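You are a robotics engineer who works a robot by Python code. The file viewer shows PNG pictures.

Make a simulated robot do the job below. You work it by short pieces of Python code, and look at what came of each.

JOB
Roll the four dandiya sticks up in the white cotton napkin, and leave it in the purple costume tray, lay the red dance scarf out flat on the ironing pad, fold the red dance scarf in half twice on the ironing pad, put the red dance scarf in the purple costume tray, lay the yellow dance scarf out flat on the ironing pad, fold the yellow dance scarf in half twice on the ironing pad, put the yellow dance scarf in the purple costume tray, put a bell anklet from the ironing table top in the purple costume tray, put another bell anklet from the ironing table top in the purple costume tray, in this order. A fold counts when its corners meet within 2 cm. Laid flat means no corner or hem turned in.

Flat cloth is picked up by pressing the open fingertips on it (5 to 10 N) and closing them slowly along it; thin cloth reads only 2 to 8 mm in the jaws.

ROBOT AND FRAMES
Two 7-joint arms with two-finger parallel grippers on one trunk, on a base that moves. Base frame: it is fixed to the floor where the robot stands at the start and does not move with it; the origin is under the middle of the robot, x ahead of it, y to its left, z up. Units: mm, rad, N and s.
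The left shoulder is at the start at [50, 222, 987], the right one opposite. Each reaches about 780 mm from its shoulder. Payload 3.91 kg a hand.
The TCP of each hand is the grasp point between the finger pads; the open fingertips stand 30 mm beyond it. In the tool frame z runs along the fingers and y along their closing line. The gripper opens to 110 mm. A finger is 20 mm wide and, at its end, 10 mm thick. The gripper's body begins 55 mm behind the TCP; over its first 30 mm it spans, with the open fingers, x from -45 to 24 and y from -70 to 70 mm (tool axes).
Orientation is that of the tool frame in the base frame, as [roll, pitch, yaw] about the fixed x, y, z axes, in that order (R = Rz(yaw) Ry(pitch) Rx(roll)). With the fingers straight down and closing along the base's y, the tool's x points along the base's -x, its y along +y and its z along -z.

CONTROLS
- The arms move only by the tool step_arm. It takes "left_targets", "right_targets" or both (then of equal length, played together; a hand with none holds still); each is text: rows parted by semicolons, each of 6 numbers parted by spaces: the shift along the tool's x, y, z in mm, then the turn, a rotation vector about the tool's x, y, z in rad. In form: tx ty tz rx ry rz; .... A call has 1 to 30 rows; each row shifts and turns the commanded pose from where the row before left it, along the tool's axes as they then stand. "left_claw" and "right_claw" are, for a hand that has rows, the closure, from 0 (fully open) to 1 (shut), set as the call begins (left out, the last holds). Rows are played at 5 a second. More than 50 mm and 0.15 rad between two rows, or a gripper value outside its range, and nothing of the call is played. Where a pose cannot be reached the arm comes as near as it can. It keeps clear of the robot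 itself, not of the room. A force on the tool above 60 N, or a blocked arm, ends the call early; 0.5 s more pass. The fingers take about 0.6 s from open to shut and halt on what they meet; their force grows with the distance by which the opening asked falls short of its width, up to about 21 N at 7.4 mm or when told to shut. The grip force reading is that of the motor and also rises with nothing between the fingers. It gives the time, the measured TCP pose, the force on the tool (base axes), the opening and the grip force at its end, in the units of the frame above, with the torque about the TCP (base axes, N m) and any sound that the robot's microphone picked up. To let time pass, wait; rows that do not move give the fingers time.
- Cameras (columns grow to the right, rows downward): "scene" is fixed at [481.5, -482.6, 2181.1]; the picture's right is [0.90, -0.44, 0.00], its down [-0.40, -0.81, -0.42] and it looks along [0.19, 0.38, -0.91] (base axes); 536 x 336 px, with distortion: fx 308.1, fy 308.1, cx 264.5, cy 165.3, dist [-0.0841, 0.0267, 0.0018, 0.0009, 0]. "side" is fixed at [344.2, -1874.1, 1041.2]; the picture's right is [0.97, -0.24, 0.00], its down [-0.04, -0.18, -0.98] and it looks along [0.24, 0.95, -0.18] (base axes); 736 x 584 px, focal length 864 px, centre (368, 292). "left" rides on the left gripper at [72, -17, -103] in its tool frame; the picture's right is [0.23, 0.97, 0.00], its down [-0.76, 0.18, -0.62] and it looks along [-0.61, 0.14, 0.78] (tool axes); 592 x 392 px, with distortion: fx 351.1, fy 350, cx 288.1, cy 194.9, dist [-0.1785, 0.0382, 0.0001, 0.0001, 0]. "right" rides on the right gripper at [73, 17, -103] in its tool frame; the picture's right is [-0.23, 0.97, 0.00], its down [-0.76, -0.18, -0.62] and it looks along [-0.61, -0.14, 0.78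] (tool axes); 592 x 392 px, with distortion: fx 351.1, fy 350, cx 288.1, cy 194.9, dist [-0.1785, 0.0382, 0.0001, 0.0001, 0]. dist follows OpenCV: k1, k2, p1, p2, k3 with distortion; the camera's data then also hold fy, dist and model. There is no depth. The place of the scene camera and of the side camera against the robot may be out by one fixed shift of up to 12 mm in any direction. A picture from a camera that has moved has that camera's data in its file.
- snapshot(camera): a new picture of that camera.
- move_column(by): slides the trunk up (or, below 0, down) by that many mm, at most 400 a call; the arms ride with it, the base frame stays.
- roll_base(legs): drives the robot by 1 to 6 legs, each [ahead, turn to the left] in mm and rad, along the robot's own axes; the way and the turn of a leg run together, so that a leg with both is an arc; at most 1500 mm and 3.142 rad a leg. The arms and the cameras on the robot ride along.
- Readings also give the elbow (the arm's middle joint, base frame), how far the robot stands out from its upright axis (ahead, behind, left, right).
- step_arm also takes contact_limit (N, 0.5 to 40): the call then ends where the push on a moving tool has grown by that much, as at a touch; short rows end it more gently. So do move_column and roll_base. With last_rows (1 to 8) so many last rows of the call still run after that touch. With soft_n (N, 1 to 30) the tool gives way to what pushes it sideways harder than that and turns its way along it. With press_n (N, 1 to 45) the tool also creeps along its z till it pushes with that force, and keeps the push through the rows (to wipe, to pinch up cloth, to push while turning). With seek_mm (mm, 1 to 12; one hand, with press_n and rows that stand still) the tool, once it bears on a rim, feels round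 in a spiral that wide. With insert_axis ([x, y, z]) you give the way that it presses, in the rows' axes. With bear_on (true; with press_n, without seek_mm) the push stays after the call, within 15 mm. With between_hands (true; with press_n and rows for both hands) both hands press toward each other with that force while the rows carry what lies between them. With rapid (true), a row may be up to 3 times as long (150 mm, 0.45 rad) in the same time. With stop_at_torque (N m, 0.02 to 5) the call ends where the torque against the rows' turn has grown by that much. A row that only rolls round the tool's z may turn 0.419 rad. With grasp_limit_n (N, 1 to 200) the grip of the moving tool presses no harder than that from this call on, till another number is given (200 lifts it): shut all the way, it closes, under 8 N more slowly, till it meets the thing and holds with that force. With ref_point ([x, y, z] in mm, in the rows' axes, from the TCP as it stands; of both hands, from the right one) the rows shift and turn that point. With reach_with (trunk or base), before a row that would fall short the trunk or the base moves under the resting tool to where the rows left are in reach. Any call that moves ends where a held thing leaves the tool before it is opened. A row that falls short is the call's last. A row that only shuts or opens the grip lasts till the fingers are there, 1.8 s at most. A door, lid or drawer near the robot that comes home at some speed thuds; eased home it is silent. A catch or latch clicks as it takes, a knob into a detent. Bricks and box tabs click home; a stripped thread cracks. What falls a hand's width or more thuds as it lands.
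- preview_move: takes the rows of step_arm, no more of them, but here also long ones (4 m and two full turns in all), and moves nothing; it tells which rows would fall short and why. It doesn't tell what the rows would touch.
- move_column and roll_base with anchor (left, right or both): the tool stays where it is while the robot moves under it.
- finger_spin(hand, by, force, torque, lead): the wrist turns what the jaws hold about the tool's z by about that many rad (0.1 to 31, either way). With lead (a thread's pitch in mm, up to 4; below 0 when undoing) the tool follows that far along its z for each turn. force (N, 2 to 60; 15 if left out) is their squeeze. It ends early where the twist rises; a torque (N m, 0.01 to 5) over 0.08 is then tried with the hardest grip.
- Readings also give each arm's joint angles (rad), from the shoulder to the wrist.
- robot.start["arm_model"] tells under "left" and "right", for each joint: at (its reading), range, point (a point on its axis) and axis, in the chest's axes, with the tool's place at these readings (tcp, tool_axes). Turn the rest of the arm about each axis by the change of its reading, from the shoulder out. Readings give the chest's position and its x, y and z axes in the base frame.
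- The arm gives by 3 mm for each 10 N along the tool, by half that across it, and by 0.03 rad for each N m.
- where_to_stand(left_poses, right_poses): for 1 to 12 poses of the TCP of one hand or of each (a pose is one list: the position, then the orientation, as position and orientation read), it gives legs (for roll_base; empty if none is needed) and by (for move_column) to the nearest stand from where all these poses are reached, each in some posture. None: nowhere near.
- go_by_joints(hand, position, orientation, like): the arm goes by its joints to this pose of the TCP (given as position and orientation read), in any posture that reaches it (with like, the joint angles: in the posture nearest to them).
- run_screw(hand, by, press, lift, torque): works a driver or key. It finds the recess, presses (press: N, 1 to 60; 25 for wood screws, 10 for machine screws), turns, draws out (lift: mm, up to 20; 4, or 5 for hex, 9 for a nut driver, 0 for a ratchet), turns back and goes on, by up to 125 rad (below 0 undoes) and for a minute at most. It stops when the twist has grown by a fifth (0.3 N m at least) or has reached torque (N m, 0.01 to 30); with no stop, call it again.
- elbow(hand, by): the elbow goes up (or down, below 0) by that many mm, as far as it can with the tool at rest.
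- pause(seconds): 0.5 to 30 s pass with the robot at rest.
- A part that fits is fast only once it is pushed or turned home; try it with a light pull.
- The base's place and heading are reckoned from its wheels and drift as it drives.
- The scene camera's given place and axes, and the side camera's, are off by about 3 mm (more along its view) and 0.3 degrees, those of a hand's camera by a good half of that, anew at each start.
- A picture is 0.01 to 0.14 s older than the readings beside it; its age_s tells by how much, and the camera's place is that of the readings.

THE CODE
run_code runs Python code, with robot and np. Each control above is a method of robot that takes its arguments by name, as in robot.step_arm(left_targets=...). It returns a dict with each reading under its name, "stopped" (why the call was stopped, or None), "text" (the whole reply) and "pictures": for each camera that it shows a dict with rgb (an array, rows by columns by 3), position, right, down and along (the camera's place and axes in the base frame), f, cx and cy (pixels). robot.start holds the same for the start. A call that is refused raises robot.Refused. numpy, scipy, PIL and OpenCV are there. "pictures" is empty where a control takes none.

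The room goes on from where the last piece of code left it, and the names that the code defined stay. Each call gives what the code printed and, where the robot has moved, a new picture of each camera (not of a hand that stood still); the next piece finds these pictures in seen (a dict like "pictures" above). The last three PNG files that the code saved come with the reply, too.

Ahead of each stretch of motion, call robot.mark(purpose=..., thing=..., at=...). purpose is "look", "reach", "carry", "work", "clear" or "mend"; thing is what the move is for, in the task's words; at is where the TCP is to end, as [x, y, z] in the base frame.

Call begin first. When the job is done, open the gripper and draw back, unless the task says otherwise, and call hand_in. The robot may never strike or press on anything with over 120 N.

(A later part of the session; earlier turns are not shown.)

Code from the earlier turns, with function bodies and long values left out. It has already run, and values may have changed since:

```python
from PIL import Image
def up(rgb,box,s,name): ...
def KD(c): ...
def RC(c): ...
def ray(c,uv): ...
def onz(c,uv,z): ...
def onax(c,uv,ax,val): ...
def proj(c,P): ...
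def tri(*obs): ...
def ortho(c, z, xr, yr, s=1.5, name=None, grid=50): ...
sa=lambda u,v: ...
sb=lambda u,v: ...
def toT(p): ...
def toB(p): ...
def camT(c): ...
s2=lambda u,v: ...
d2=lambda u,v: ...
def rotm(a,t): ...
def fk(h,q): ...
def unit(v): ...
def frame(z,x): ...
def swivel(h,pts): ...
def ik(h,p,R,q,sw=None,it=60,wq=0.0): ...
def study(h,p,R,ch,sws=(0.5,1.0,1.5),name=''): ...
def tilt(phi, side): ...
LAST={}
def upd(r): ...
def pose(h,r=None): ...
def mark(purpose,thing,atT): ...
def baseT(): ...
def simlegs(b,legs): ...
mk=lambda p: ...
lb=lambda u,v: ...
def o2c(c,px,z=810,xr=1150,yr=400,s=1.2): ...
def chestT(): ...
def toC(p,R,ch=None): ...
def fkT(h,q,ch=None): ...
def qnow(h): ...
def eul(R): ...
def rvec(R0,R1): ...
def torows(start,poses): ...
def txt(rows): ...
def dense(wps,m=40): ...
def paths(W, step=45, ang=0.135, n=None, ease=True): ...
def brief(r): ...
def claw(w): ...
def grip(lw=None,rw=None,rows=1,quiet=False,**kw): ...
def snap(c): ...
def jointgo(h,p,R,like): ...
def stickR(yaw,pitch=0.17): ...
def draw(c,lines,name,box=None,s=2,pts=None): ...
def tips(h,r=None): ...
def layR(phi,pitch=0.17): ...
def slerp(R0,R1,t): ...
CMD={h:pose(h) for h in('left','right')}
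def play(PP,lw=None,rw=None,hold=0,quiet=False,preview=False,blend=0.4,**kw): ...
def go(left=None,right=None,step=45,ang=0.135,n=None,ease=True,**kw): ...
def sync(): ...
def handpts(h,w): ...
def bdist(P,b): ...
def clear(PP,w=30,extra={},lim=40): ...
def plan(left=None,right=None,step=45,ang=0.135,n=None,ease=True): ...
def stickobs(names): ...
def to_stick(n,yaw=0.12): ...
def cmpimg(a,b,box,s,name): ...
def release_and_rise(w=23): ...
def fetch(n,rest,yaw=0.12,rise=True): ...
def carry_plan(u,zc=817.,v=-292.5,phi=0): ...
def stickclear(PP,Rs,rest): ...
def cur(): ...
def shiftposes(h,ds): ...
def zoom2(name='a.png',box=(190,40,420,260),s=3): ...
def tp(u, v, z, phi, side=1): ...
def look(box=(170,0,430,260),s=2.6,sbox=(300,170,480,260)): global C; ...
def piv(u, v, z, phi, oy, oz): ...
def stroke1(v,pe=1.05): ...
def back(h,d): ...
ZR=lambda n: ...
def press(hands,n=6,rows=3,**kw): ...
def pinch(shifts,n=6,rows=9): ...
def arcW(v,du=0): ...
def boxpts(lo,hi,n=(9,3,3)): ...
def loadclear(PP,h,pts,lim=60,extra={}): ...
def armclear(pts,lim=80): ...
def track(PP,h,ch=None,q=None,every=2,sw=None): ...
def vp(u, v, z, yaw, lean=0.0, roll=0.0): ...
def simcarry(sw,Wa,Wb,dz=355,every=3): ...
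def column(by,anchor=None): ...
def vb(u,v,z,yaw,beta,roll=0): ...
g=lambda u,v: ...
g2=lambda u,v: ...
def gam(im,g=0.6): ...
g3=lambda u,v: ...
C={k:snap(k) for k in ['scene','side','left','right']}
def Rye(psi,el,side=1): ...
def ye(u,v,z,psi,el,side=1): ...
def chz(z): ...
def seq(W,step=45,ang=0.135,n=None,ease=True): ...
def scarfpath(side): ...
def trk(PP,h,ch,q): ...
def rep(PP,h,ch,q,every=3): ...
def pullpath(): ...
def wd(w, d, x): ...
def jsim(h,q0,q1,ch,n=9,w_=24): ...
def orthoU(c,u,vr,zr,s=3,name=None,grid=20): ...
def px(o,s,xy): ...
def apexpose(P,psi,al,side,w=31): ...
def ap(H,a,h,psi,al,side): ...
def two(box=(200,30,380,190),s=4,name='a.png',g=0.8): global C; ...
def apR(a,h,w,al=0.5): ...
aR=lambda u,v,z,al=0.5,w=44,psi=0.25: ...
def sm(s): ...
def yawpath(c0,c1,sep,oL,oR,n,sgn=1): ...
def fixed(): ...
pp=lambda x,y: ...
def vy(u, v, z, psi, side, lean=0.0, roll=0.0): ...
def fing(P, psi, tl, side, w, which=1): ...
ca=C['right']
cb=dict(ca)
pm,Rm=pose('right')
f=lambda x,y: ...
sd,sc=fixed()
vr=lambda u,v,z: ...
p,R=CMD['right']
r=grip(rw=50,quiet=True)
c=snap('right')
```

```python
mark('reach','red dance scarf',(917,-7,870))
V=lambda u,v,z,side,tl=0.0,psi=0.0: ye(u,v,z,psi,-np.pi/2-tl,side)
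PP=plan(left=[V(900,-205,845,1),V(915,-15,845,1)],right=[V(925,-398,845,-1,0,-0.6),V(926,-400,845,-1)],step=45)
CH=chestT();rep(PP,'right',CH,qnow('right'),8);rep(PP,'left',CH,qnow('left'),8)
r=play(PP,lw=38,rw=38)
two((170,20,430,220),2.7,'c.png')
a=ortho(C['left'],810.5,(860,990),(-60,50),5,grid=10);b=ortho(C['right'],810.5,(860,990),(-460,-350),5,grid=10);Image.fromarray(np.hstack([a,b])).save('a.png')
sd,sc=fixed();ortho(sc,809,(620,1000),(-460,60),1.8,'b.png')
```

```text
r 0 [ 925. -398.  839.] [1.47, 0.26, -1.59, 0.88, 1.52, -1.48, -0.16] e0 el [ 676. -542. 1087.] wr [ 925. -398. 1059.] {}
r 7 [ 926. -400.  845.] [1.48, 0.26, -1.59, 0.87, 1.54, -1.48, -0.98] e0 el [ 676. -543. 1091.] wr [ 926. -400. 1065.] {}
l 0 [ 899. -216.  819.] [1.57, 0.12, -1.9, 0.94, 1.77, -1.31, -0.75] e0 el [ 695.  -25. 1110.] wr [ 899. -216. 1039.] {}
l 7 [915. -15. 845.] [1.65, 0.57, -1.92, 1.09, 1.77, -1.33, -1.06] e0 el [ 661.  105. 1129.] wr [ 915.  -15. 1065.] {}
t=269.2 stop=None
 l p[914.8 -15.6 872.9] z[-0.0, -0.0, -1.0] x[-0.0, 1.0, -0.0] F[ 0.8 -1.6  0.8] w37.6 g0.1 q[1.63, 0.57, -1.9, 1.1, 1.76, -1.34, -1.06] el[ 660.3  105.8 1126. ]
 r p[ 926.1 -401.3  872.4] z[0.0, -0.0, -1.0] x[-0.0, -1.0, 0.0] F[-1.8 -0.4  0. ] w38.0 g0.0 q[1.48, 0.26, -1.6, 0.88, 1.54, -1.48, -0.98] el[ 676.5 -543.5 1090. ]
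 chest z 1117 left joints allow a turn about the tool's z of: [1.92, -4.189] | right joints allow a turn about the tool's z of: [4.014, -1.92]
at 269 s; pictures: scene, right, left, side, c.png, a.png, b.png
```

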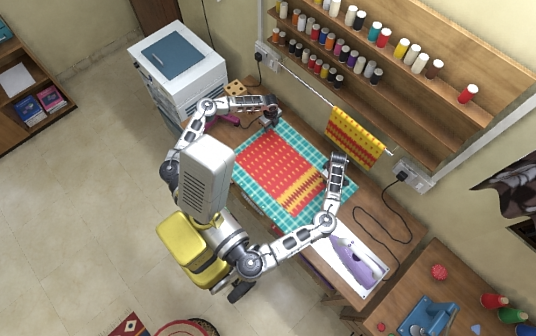

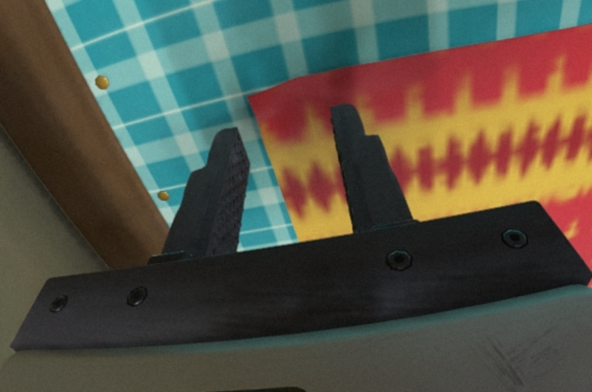

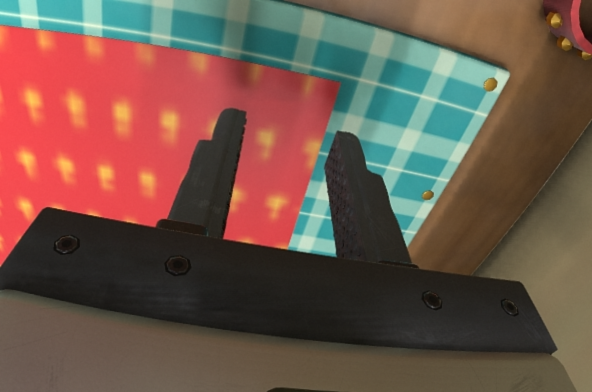

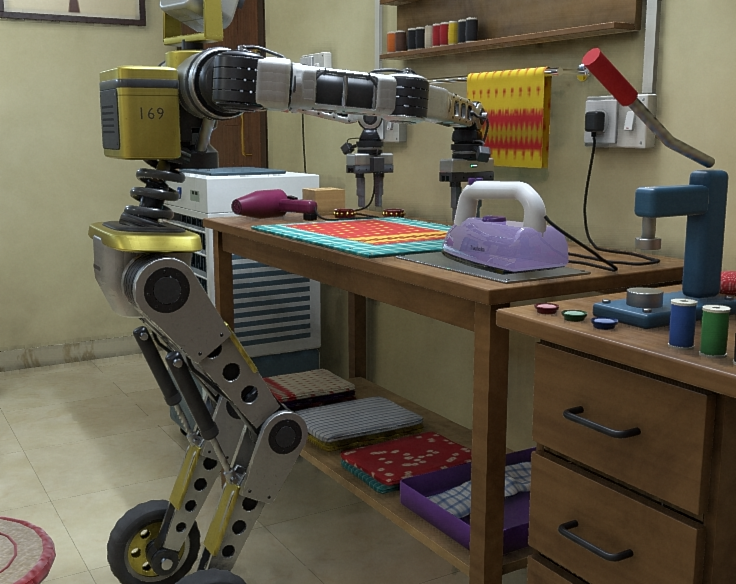

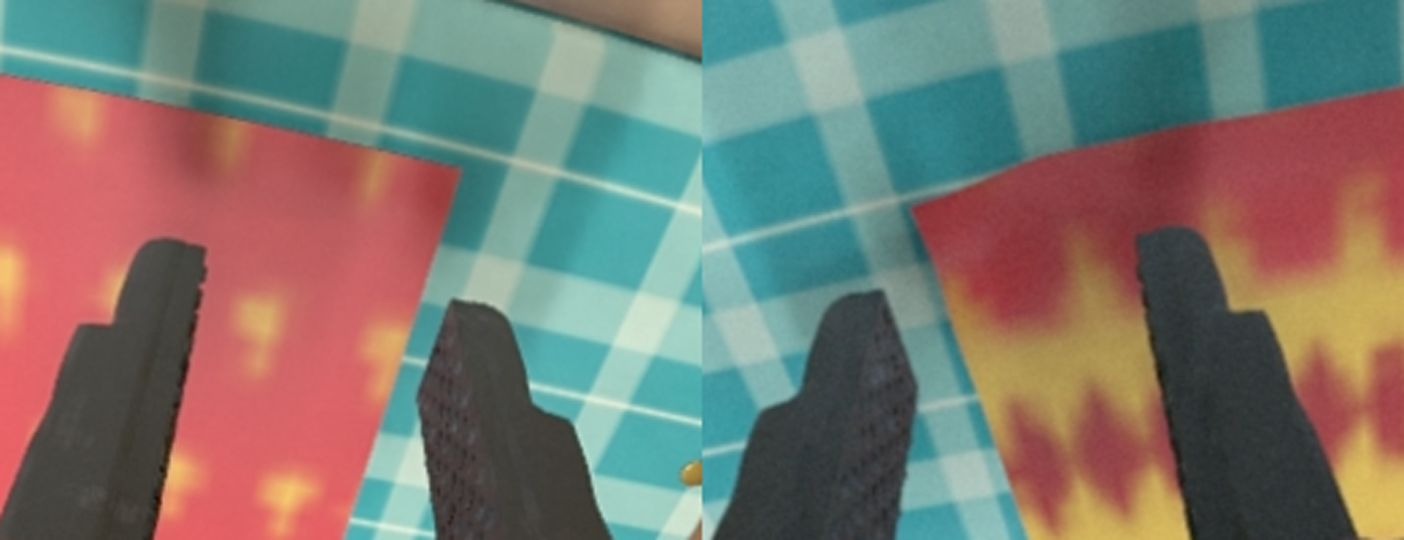

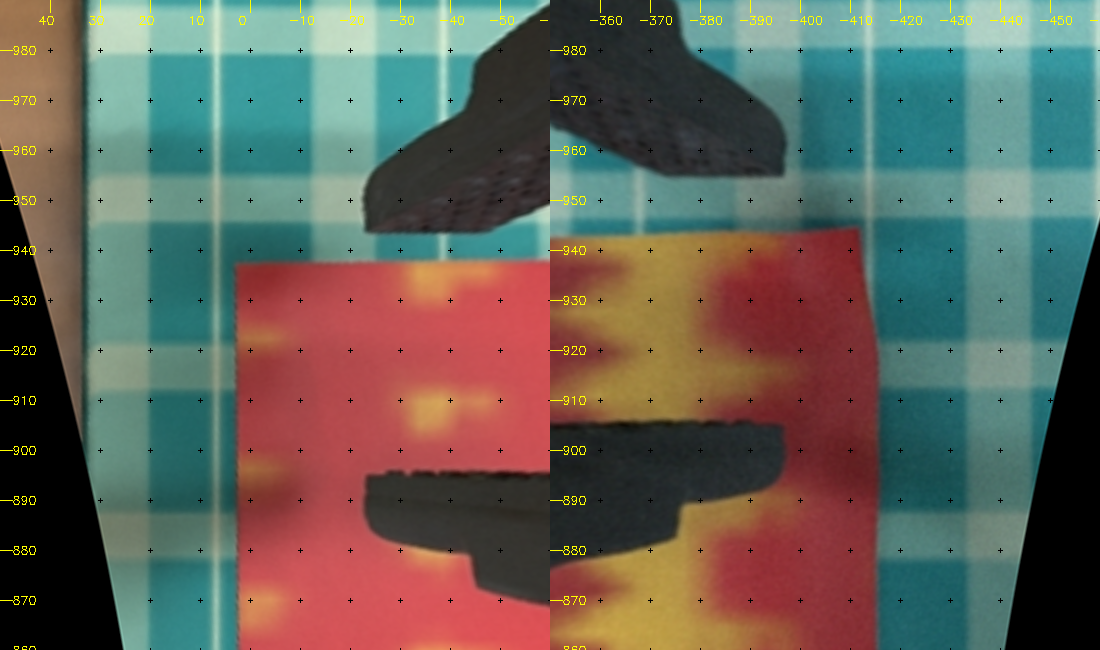

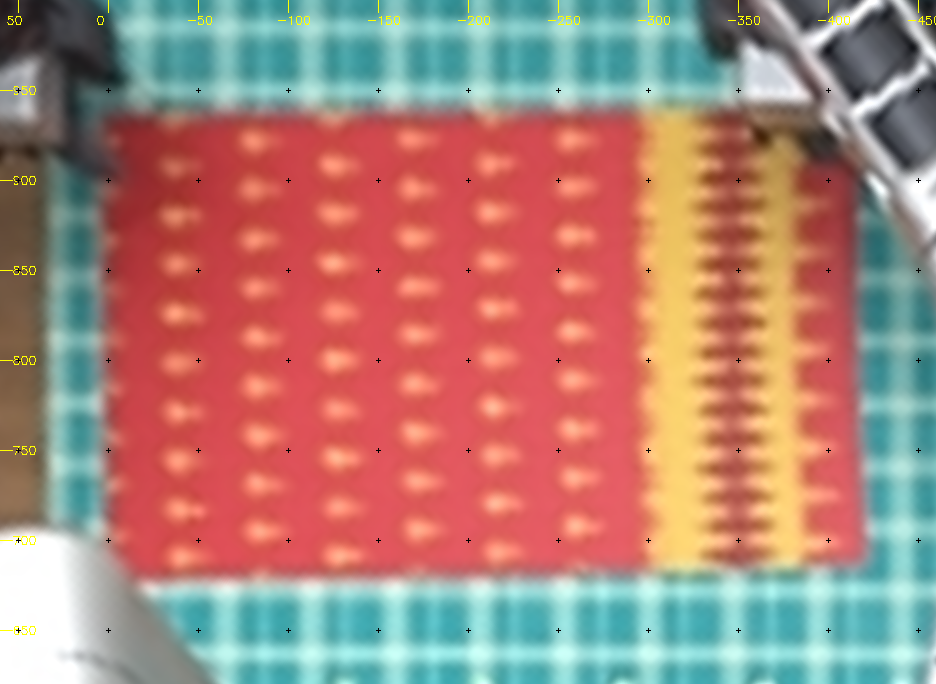

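```python
mark('reach','red dance scarf',(893,-7,840))
r=go(left=[V(914.5,-7.5,820,1,0.03),V(914.5,-7.5,811,1,0.03)],right=[V(921,-404,820,-1,0.03),V(921,-404,811,-1,0.03)],step=18,lw=52,rw=52,quiet=True)
two((190,40,400,200),3.3,'c.png')
r=pinch({'left':(-22,0,0),'right':(-22,0,0)},rows=11)
two((190,40,400,200),3.3,'a.png');up(C['side']['rgb'],(300,200,470,260),7,'b.png')
print(np.array(tips('left')).round(1),np.array(tips('right')).round(1))
```

```text
tips z [[809.0, 807.8, 809.0, 807.8], [808.7, 810.0, 808.7, 809.9]]
slow [7.6, 10.8]
t=274.6 stop=None
 l p[893.3  -8.1 838.6] z[-0.02, -0.0, -1.0] x[-0.0, 1.0, -0.0] F[ 1.7 -1.9  5.4] w2.6 g8.0 q[1.57, 0.63, -1.89, 1.18, 1.71, -1.29, -1.02] el[ 652.2  120.7 1110. ]
 r p[ 900.4 -404.1  839.5] z[-0.03, -0.0, -1.0] x[0.0, -1.0, 0.0] F[0.4 0.4 4.2] w3.8 g4.4 q[1.42, 0.33, -1.6, 1.0, 1.5, -1.45, -0.92] el[ 668.9 -562.1 1072. ]
 chest z 1117 left joints allow a turn about the tool's z of: [1.92, -4.014] | right joints allow a turn about the tool's z of: [3.84, -2.094]
[[891.4 -18.2 808.7]
 [894.  -18.1 808.6]
 [891.4   1.8 808.6]
 [894.    1.9 808.5]] [[ 901.4 -394.2  809.4]
 [ 897.6 -394.2  809.5]
 [ 901.4 -414.2  809.5]
 [ 897.6 -414.2  809.6]]
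at 275 s; pictures: scene, right, left, side, c.png, a.png, b.png
```

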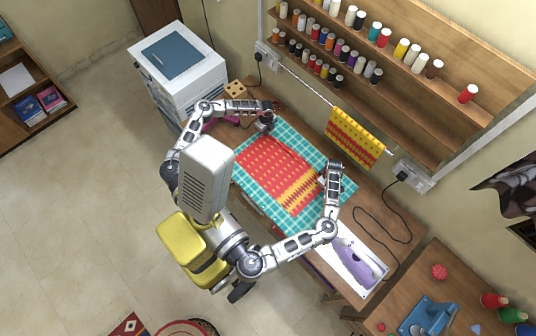

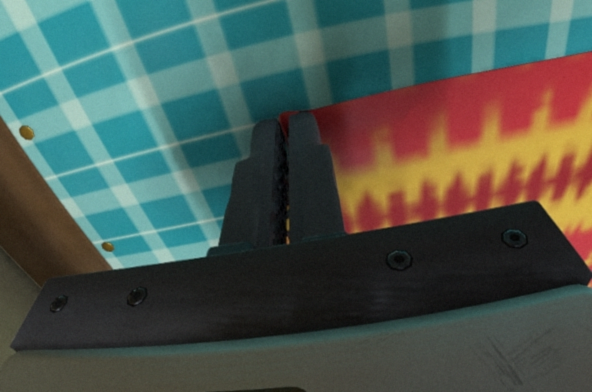

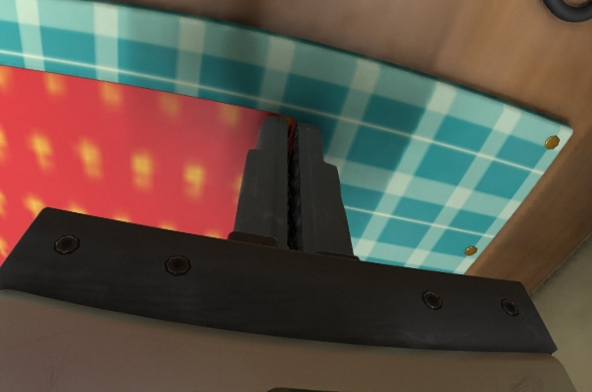

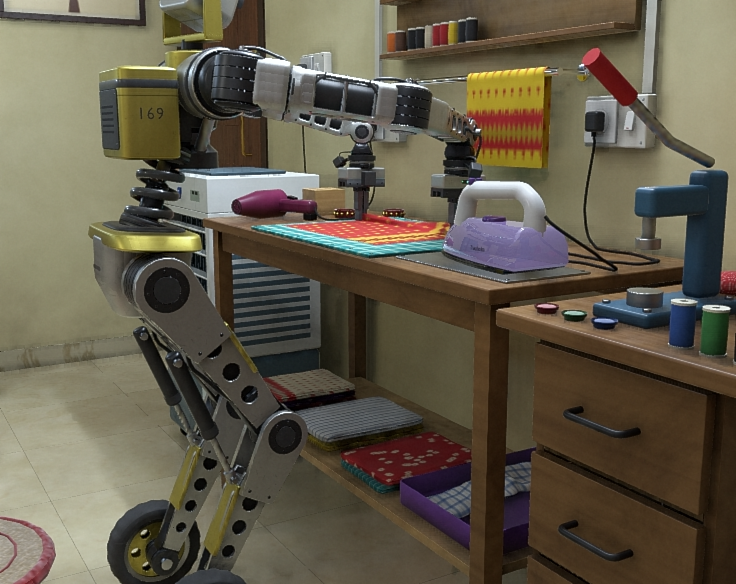

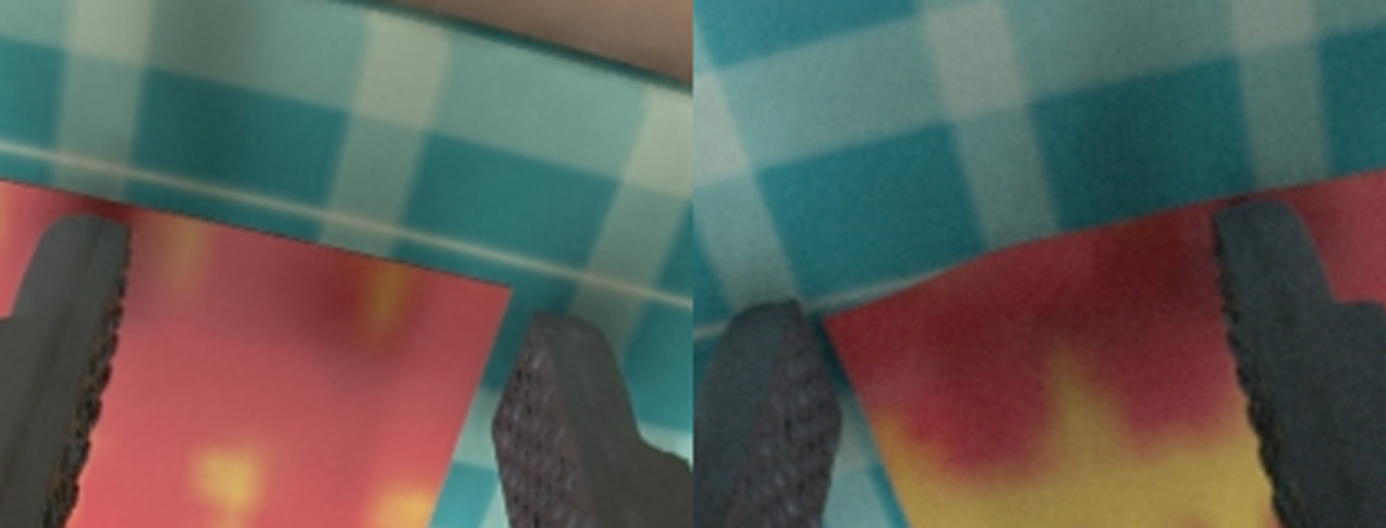

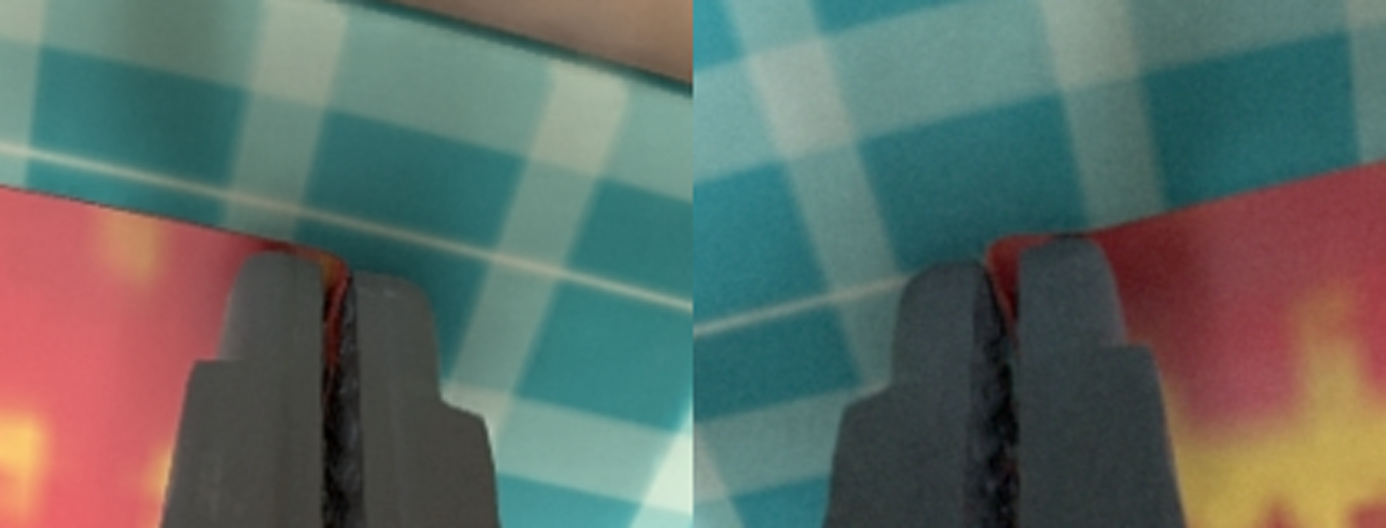

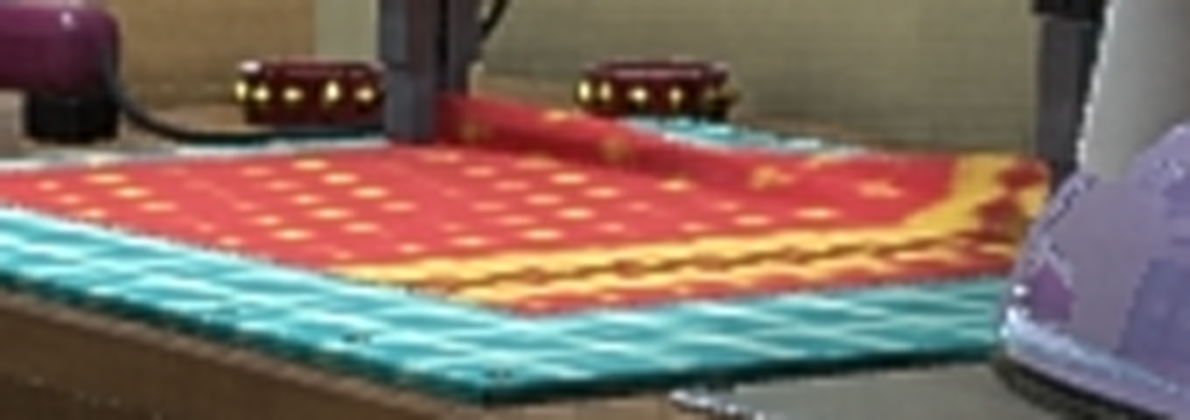

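```python
mark('work','red dance scarf',(725,-10,848))
def foldW(p0,p1,side,psi=0.0,upto=None):
    p0=np.array(p0,float);p1=np.array(p1,float);L=np.linalg.norm((p1-p0)[:2])/2;W=[]
    for s,hh in((0.05,0.2),(0.25,0.62),(0.5,0.92),(0.72,0.66),(0.88,0.33)):
        p=p0+(p1-p0)*s;W.append(V(p[0],p[1],811+hh*L,side,0,psi))
    return W
PP=plan(left=foldW((893,-8,811),(725,-10.5,818),1),right=foldW((900,-404,811),(732,-407,818),-1),step=22)
CH=chestT();rep(PP,'right',CH,qnow('right'),12);rep(PP,'left',CH,qnow('left'),12)
r=play(PP,lw=0,rw=0)
two((130,20,470,240),2.05,'c.png')
a=ortho(C['left'],810.5,(640,860),(-70,50),4,grid=10);b=ortho(C['right'],810.5,(640,860),(-465,-345),4,grid=10);Image.fromarray(np.hstack([a,b])).save('a.png')
up(C['side']['rgb'],(260,180,470,260),5.5,'b.png')
```

```text
r 0 [ 895. -404.  821.] [1.43, 0.37, -1.6, 1.09, 1.5, -1.46, -0.87] e0 el [ 666. -573. 1078.] wr [ 897. -404. 1041.] {'ironh': 49}
r 10 [ 752. -407.  839.] [1.45, 0.71, -1.62, 1.88, 1.44, -1.48, -0.41] e0 el [ 619. -662. 1087.] wr [ 752. -407. 1059.] {}
l 0 [888.  -8. 820.] [1.6, 0.66, -1.89, 1.24, 1.7, -1.3, -0.99] e0 el [ 647.  128. 1118.] wr [ 889.   -8. 1040.] {}
l 10 [745. -10. 839.] [1.73, 1.03, -1.96, 1.98, 1.54, -1.3, -0.6] e0 el [ 572.  207. 1136.] wr [ 745.  -10. 1059.] {}
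t=277.2 stop=None
 l p[745.   -9.8 866.6] z[-0.01, -0.0, -1.0] x[0.0, 1.0, -0.0] F[ 2.4 -0.2  0.5] w2.2 g6.3 q[1.71, 1.03, -1.95, 1.98, 1.54, -1.31, -0.61] el[ 571.7  208.2 1133. ]
 r p[ 751.3 -406.9  865.7] z[-0.0, 0.0, -1.0] x[-0.01, -1.0, -0.0] F[-1.1  0.4  0.3] w1.8 g20.8 q[1.43, 0.71, -1.6, 1.88, 1.43, -1.48, -0.4] el[ 618.5 -661.9 1083. ]
 chest z 1117 left joints allow a turn about the tool's z of: [2.269, -3.491] | right joints allow a turn about the tool's z of: [3.491, -2.618]
at 277 s; pictures: scene, right, left, side, c.png, a.png, b.png
```

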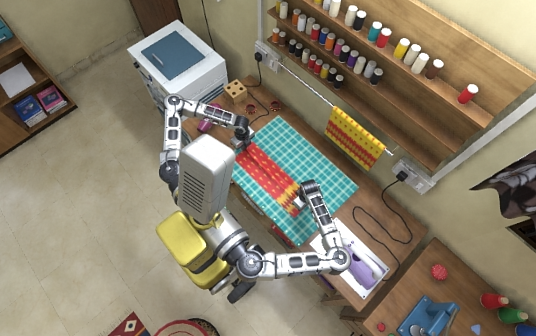

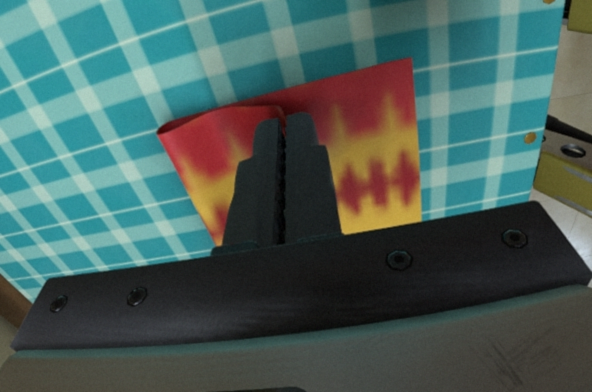

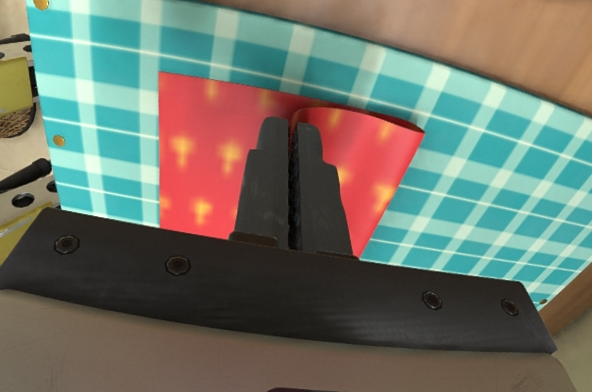

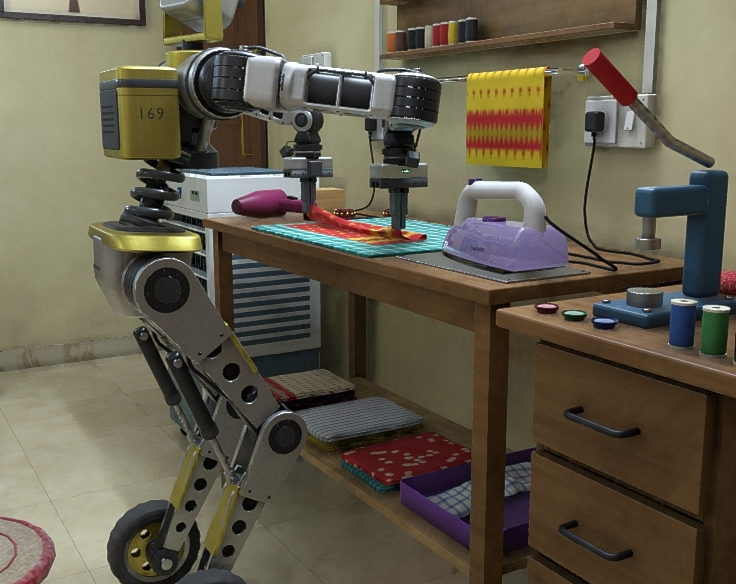

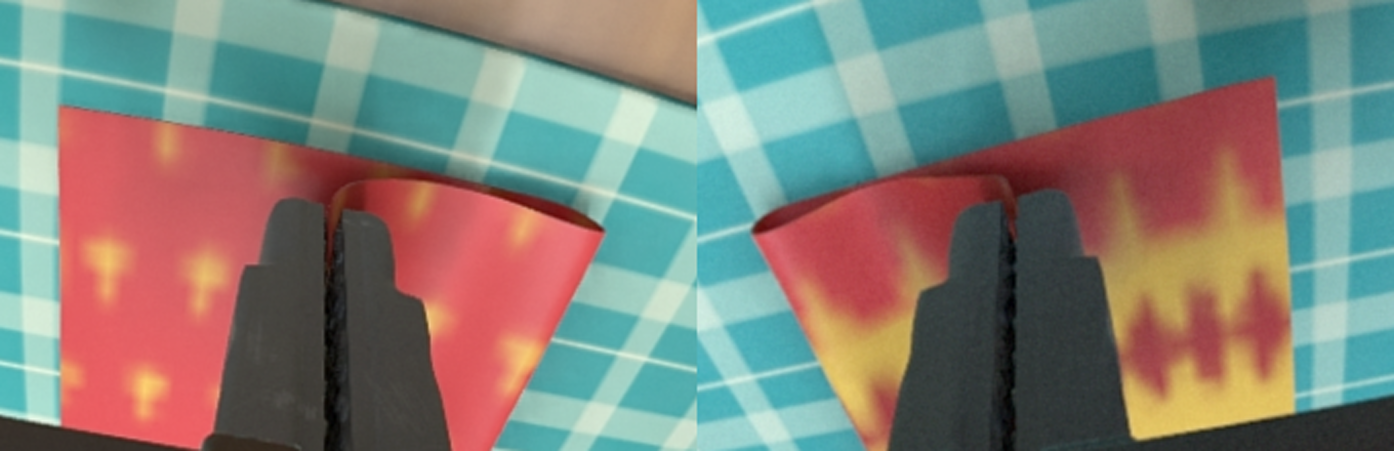

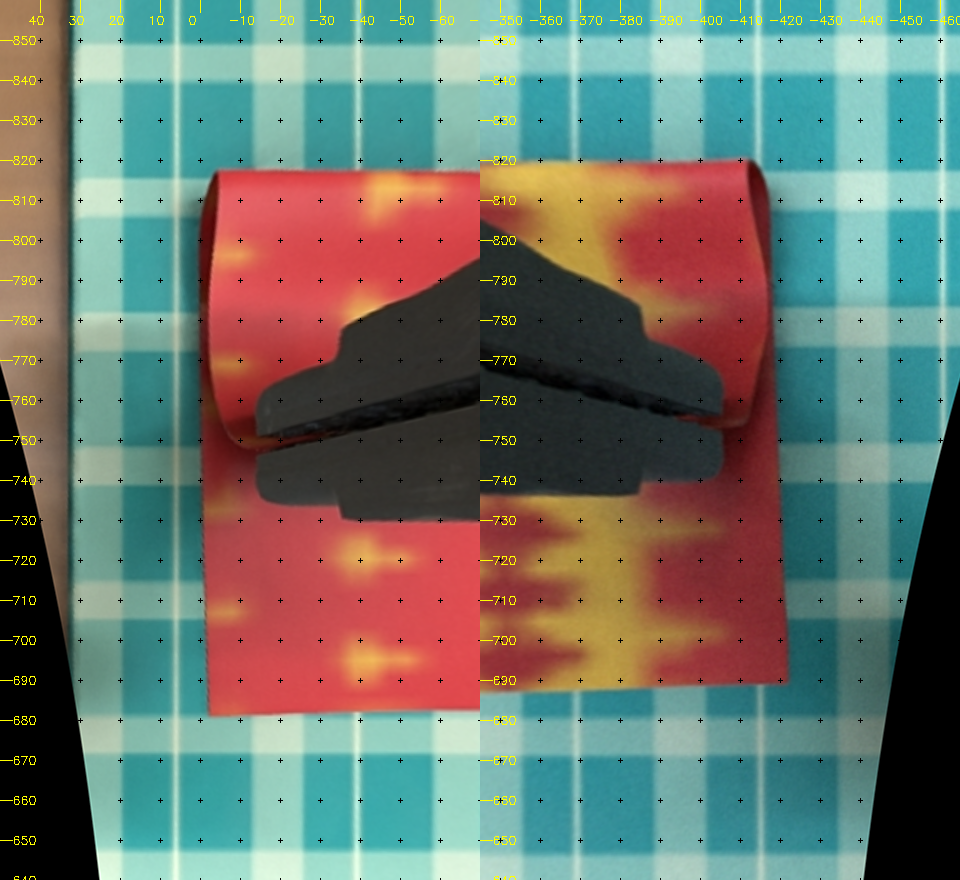

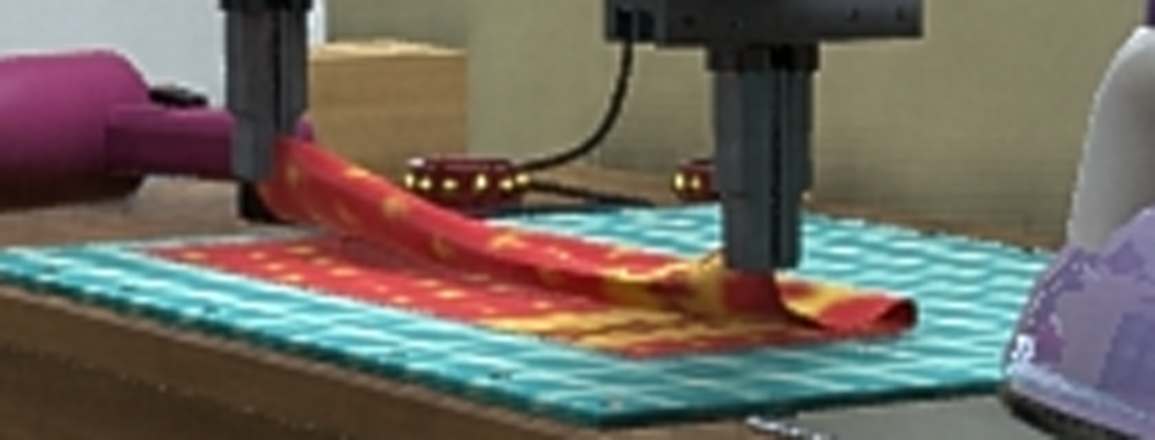

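```python
sd,sc=fixed();ortho(sc,815,(640,880),(-460,40),2.4,'a.png')
up(gam(sd['rgb'],0.8),(300,195,420,250),10,'b.png')
```

```text
at 277 s; pictures: a.png, b.png
```

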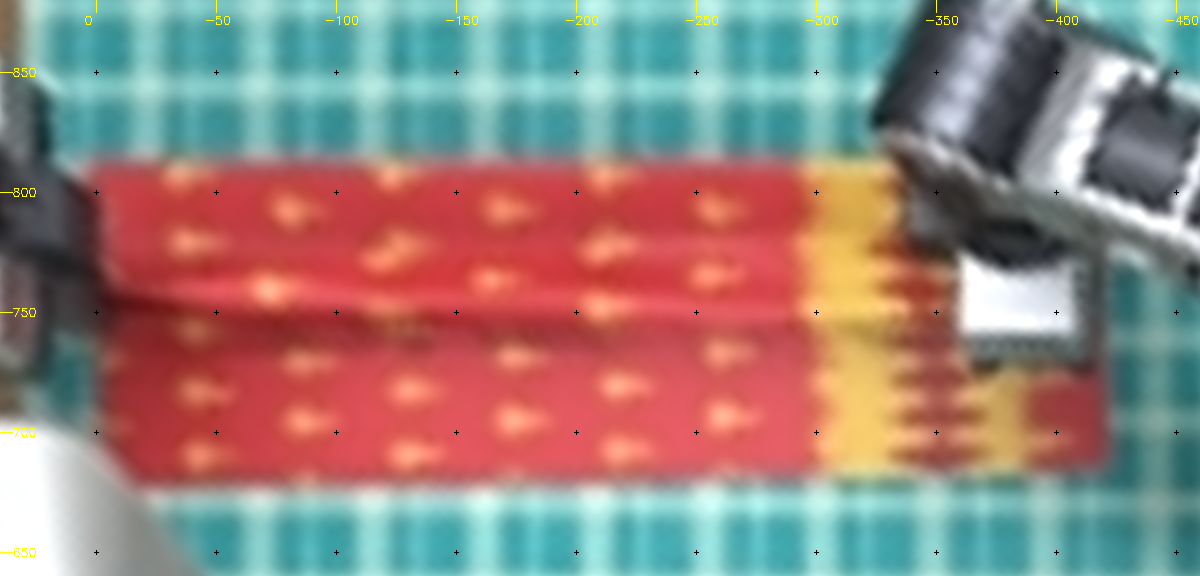

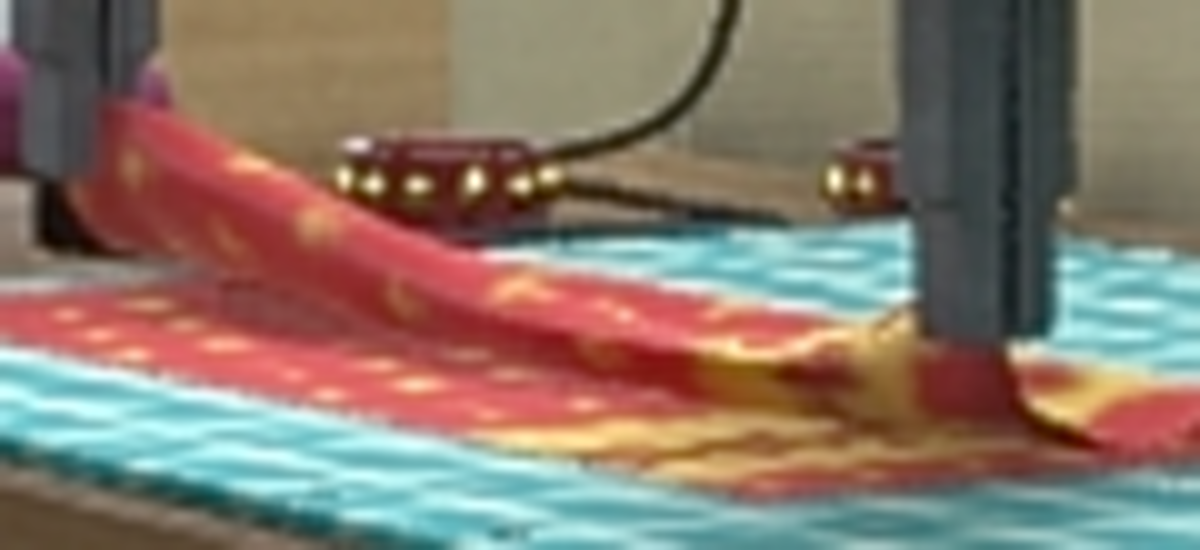

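```python
r=go(left=[V(727,-13.5,820,1,-0.2)],right=[V(735.5,-410,820,-1,-0.2)],step=14,quiet=True)
mark('work','red dance scarf',(705,-13,850))
r=go(left=[V(708,-13.5,820,1,0.0)],right=[V(716.5,-410,820,-1,0.0)],n=2,lw=46,rw=46,hold=1)
two((130,20,470,240),2.05,'c.png')
sd,sc=fixed();ortho(sc,815,(640,880),(-460,40),2.4,'a.png')
up(gam(sd['rgb'],0.8),(280,195,420,255),8.5,'b.png')
```

```text
t=279.5 stop=None
 l p[707.3 -13.4 850. ] z[-0.0, 0.0, -1.0] x[0.0, 1.0, 0.0] F[ 2.1 -0.8  0.2] w46.2 g0.0 q[1.7, 1.09, -1.97, 2.13, 1.47, -1.3, -0.51] el[ 556.1  219.1 1119. ]
 r p[ 716.4 -409.8  849.5] z[-0.0, 0.0, -1.0] x[0.0, -1.0, -0.0] F[-1.1  1.4 -2.1] w46.0 g0.1 q[1.41, 0.77, -1.61, 2.03, 1.4, -1.48, -0.32] el[ 606. -676. 1069.]
 chest z 1107 left joints allow a turn about the tool's z of: [2.443, -3.491] | right joints allow a turn about the tool's z of: [3.316, -2.618]
at 280 s; pictures: scene, right, left, side, c.png, a.png, b.png
```

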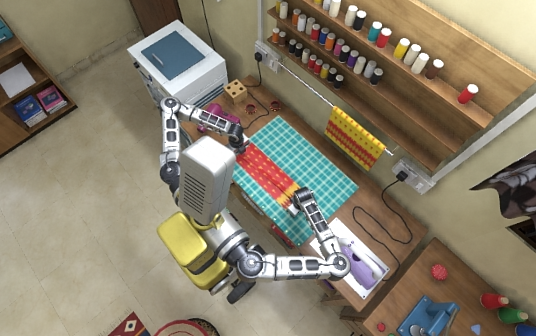

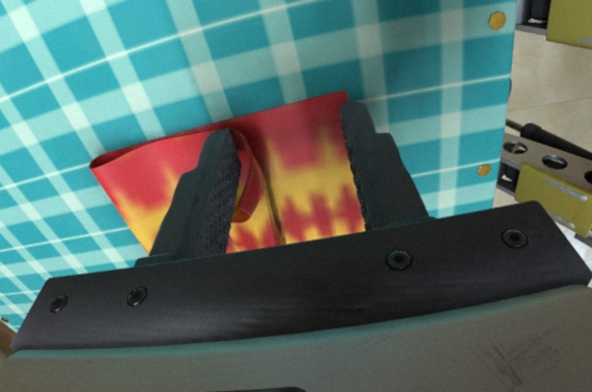

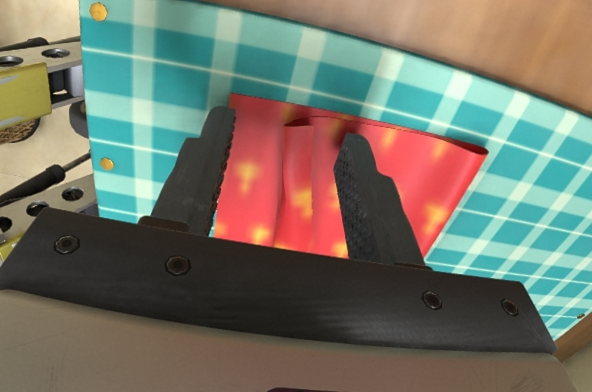

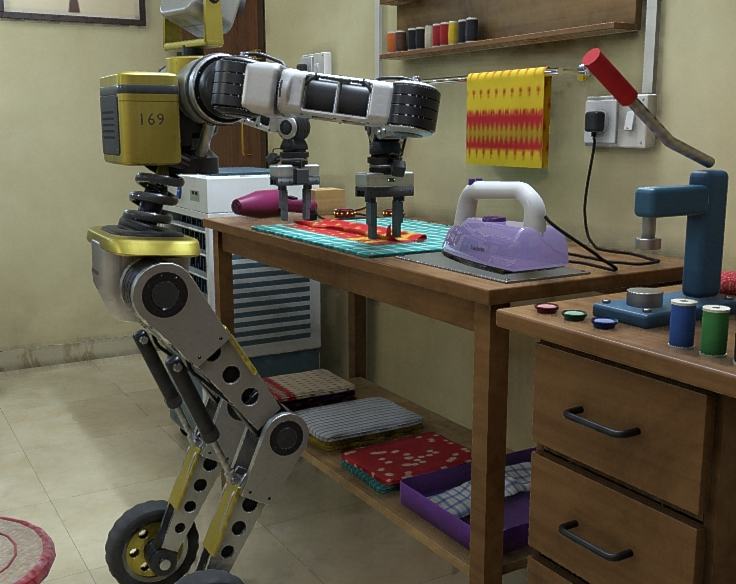

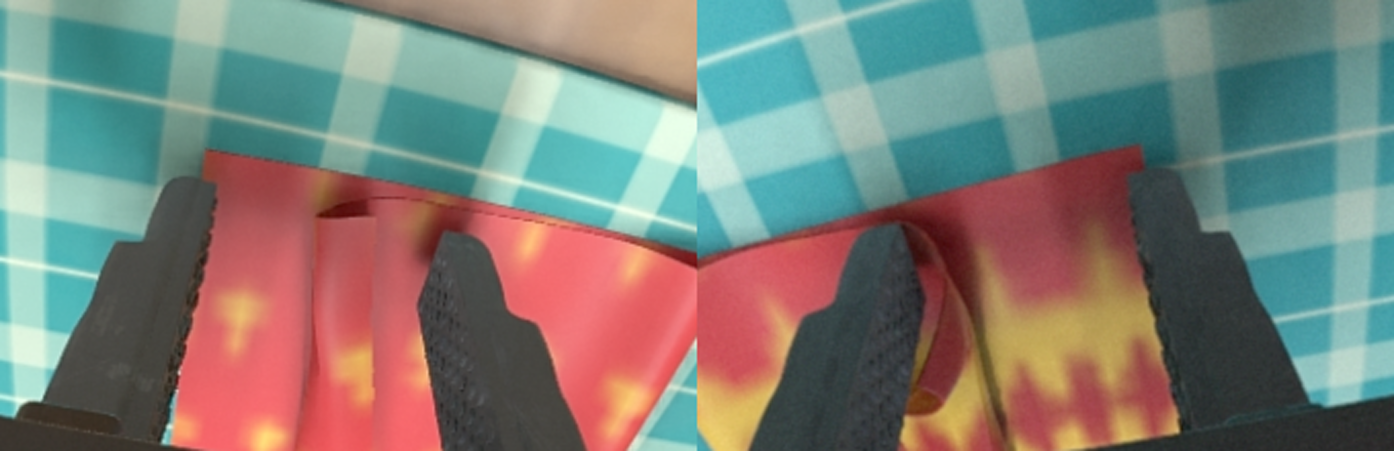

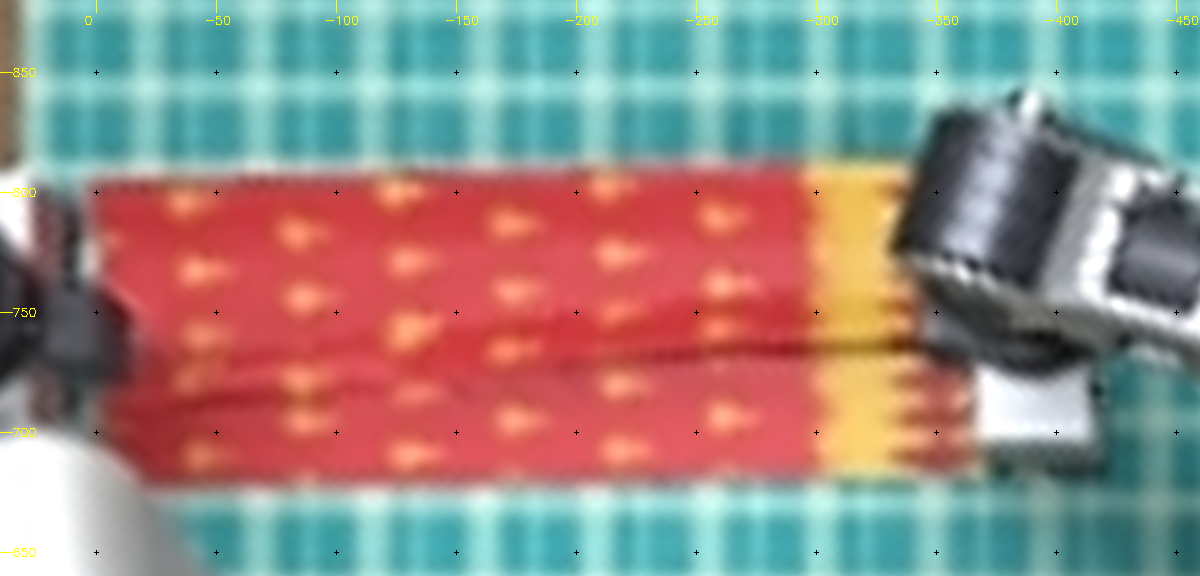

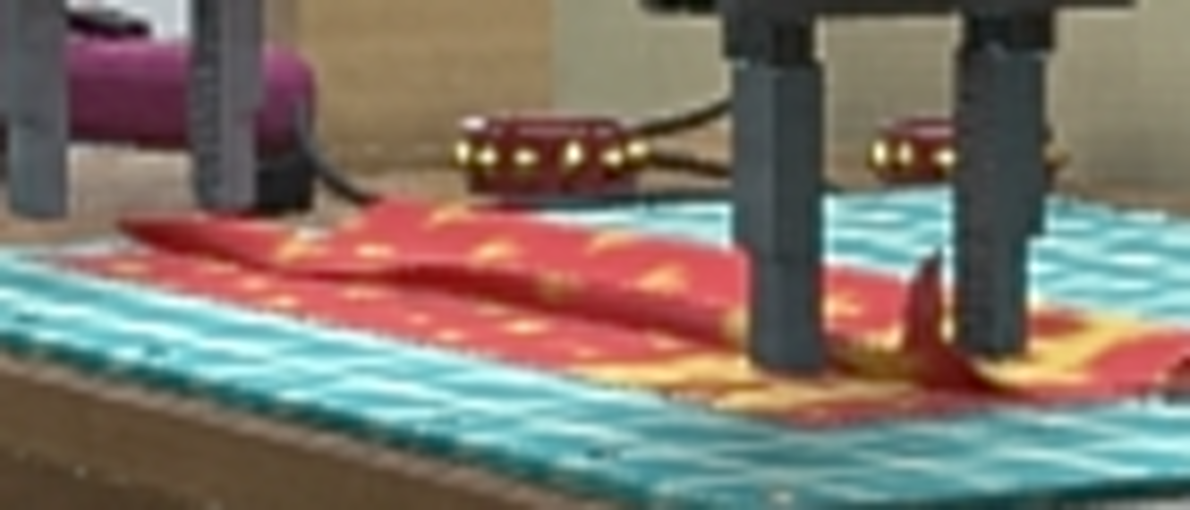

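```python
cl,cr=C['left'],C['right']
up(gam(cl['rgb'],0.8),(220,80,380,260),5.5,'a.png');up(gam(cr['rgb'],0.7),(190,85,350,265),5.5,'b.png')
f=lambda x,y:px((130,20),2.05,(x,y));g=lambda x,y:px((130,20),2.05,(x-697,y))
print('L',[onax(cl,f(*xy),1,-3).round(1) for xy in((207,150),(315,217),(374,217),(360,200),(400,197),(470,203))])
print('R',[onax(cr,g(*xy),1,-420).round(1) for xy in((1141,145),(900,222),(925,237),(945,280),(960,330),(940,408),(912,410))])
print(np.array(tips('left')).round(1),np.array(tips('right')).round(1))
```

```text
L [array([680.4,  -3. , 809.6]), array([703.9,  -3. , 830.5]), array([715.8,  -3. , 825.2]), array([713.2,  -3. , 818.8]), array([722.2,  -3. , 813. ]), array([739. ,  -3. , 807.7])]
R [array([ 687.3, -420. ,  806.5]), array([ 739.5, -420. ,  819.4]), array([ 733. , -420. ,  828.7]), array([ 727.3, -420. ,  846.6]), array([ 723.5, -420. ,  862.5]), array([ 725.1, -420. ,  880.1]), array([ 729.3, -420. ,  879.5])]
[[684.2 -23.2 820. ]
 [730.4 -23.3 820. ]
 [684.2  -3.2 820. ]
 [730.4  -3.3 820. ]] [[ 739.4 -399.6  819.5]
 [ 693.4 -399.7  819.5]
 [ 739.4 -419.6  819.5]
 [ 693.4 -419.7  819.5]]
at 280 s; pictures: a.png, b.png
```

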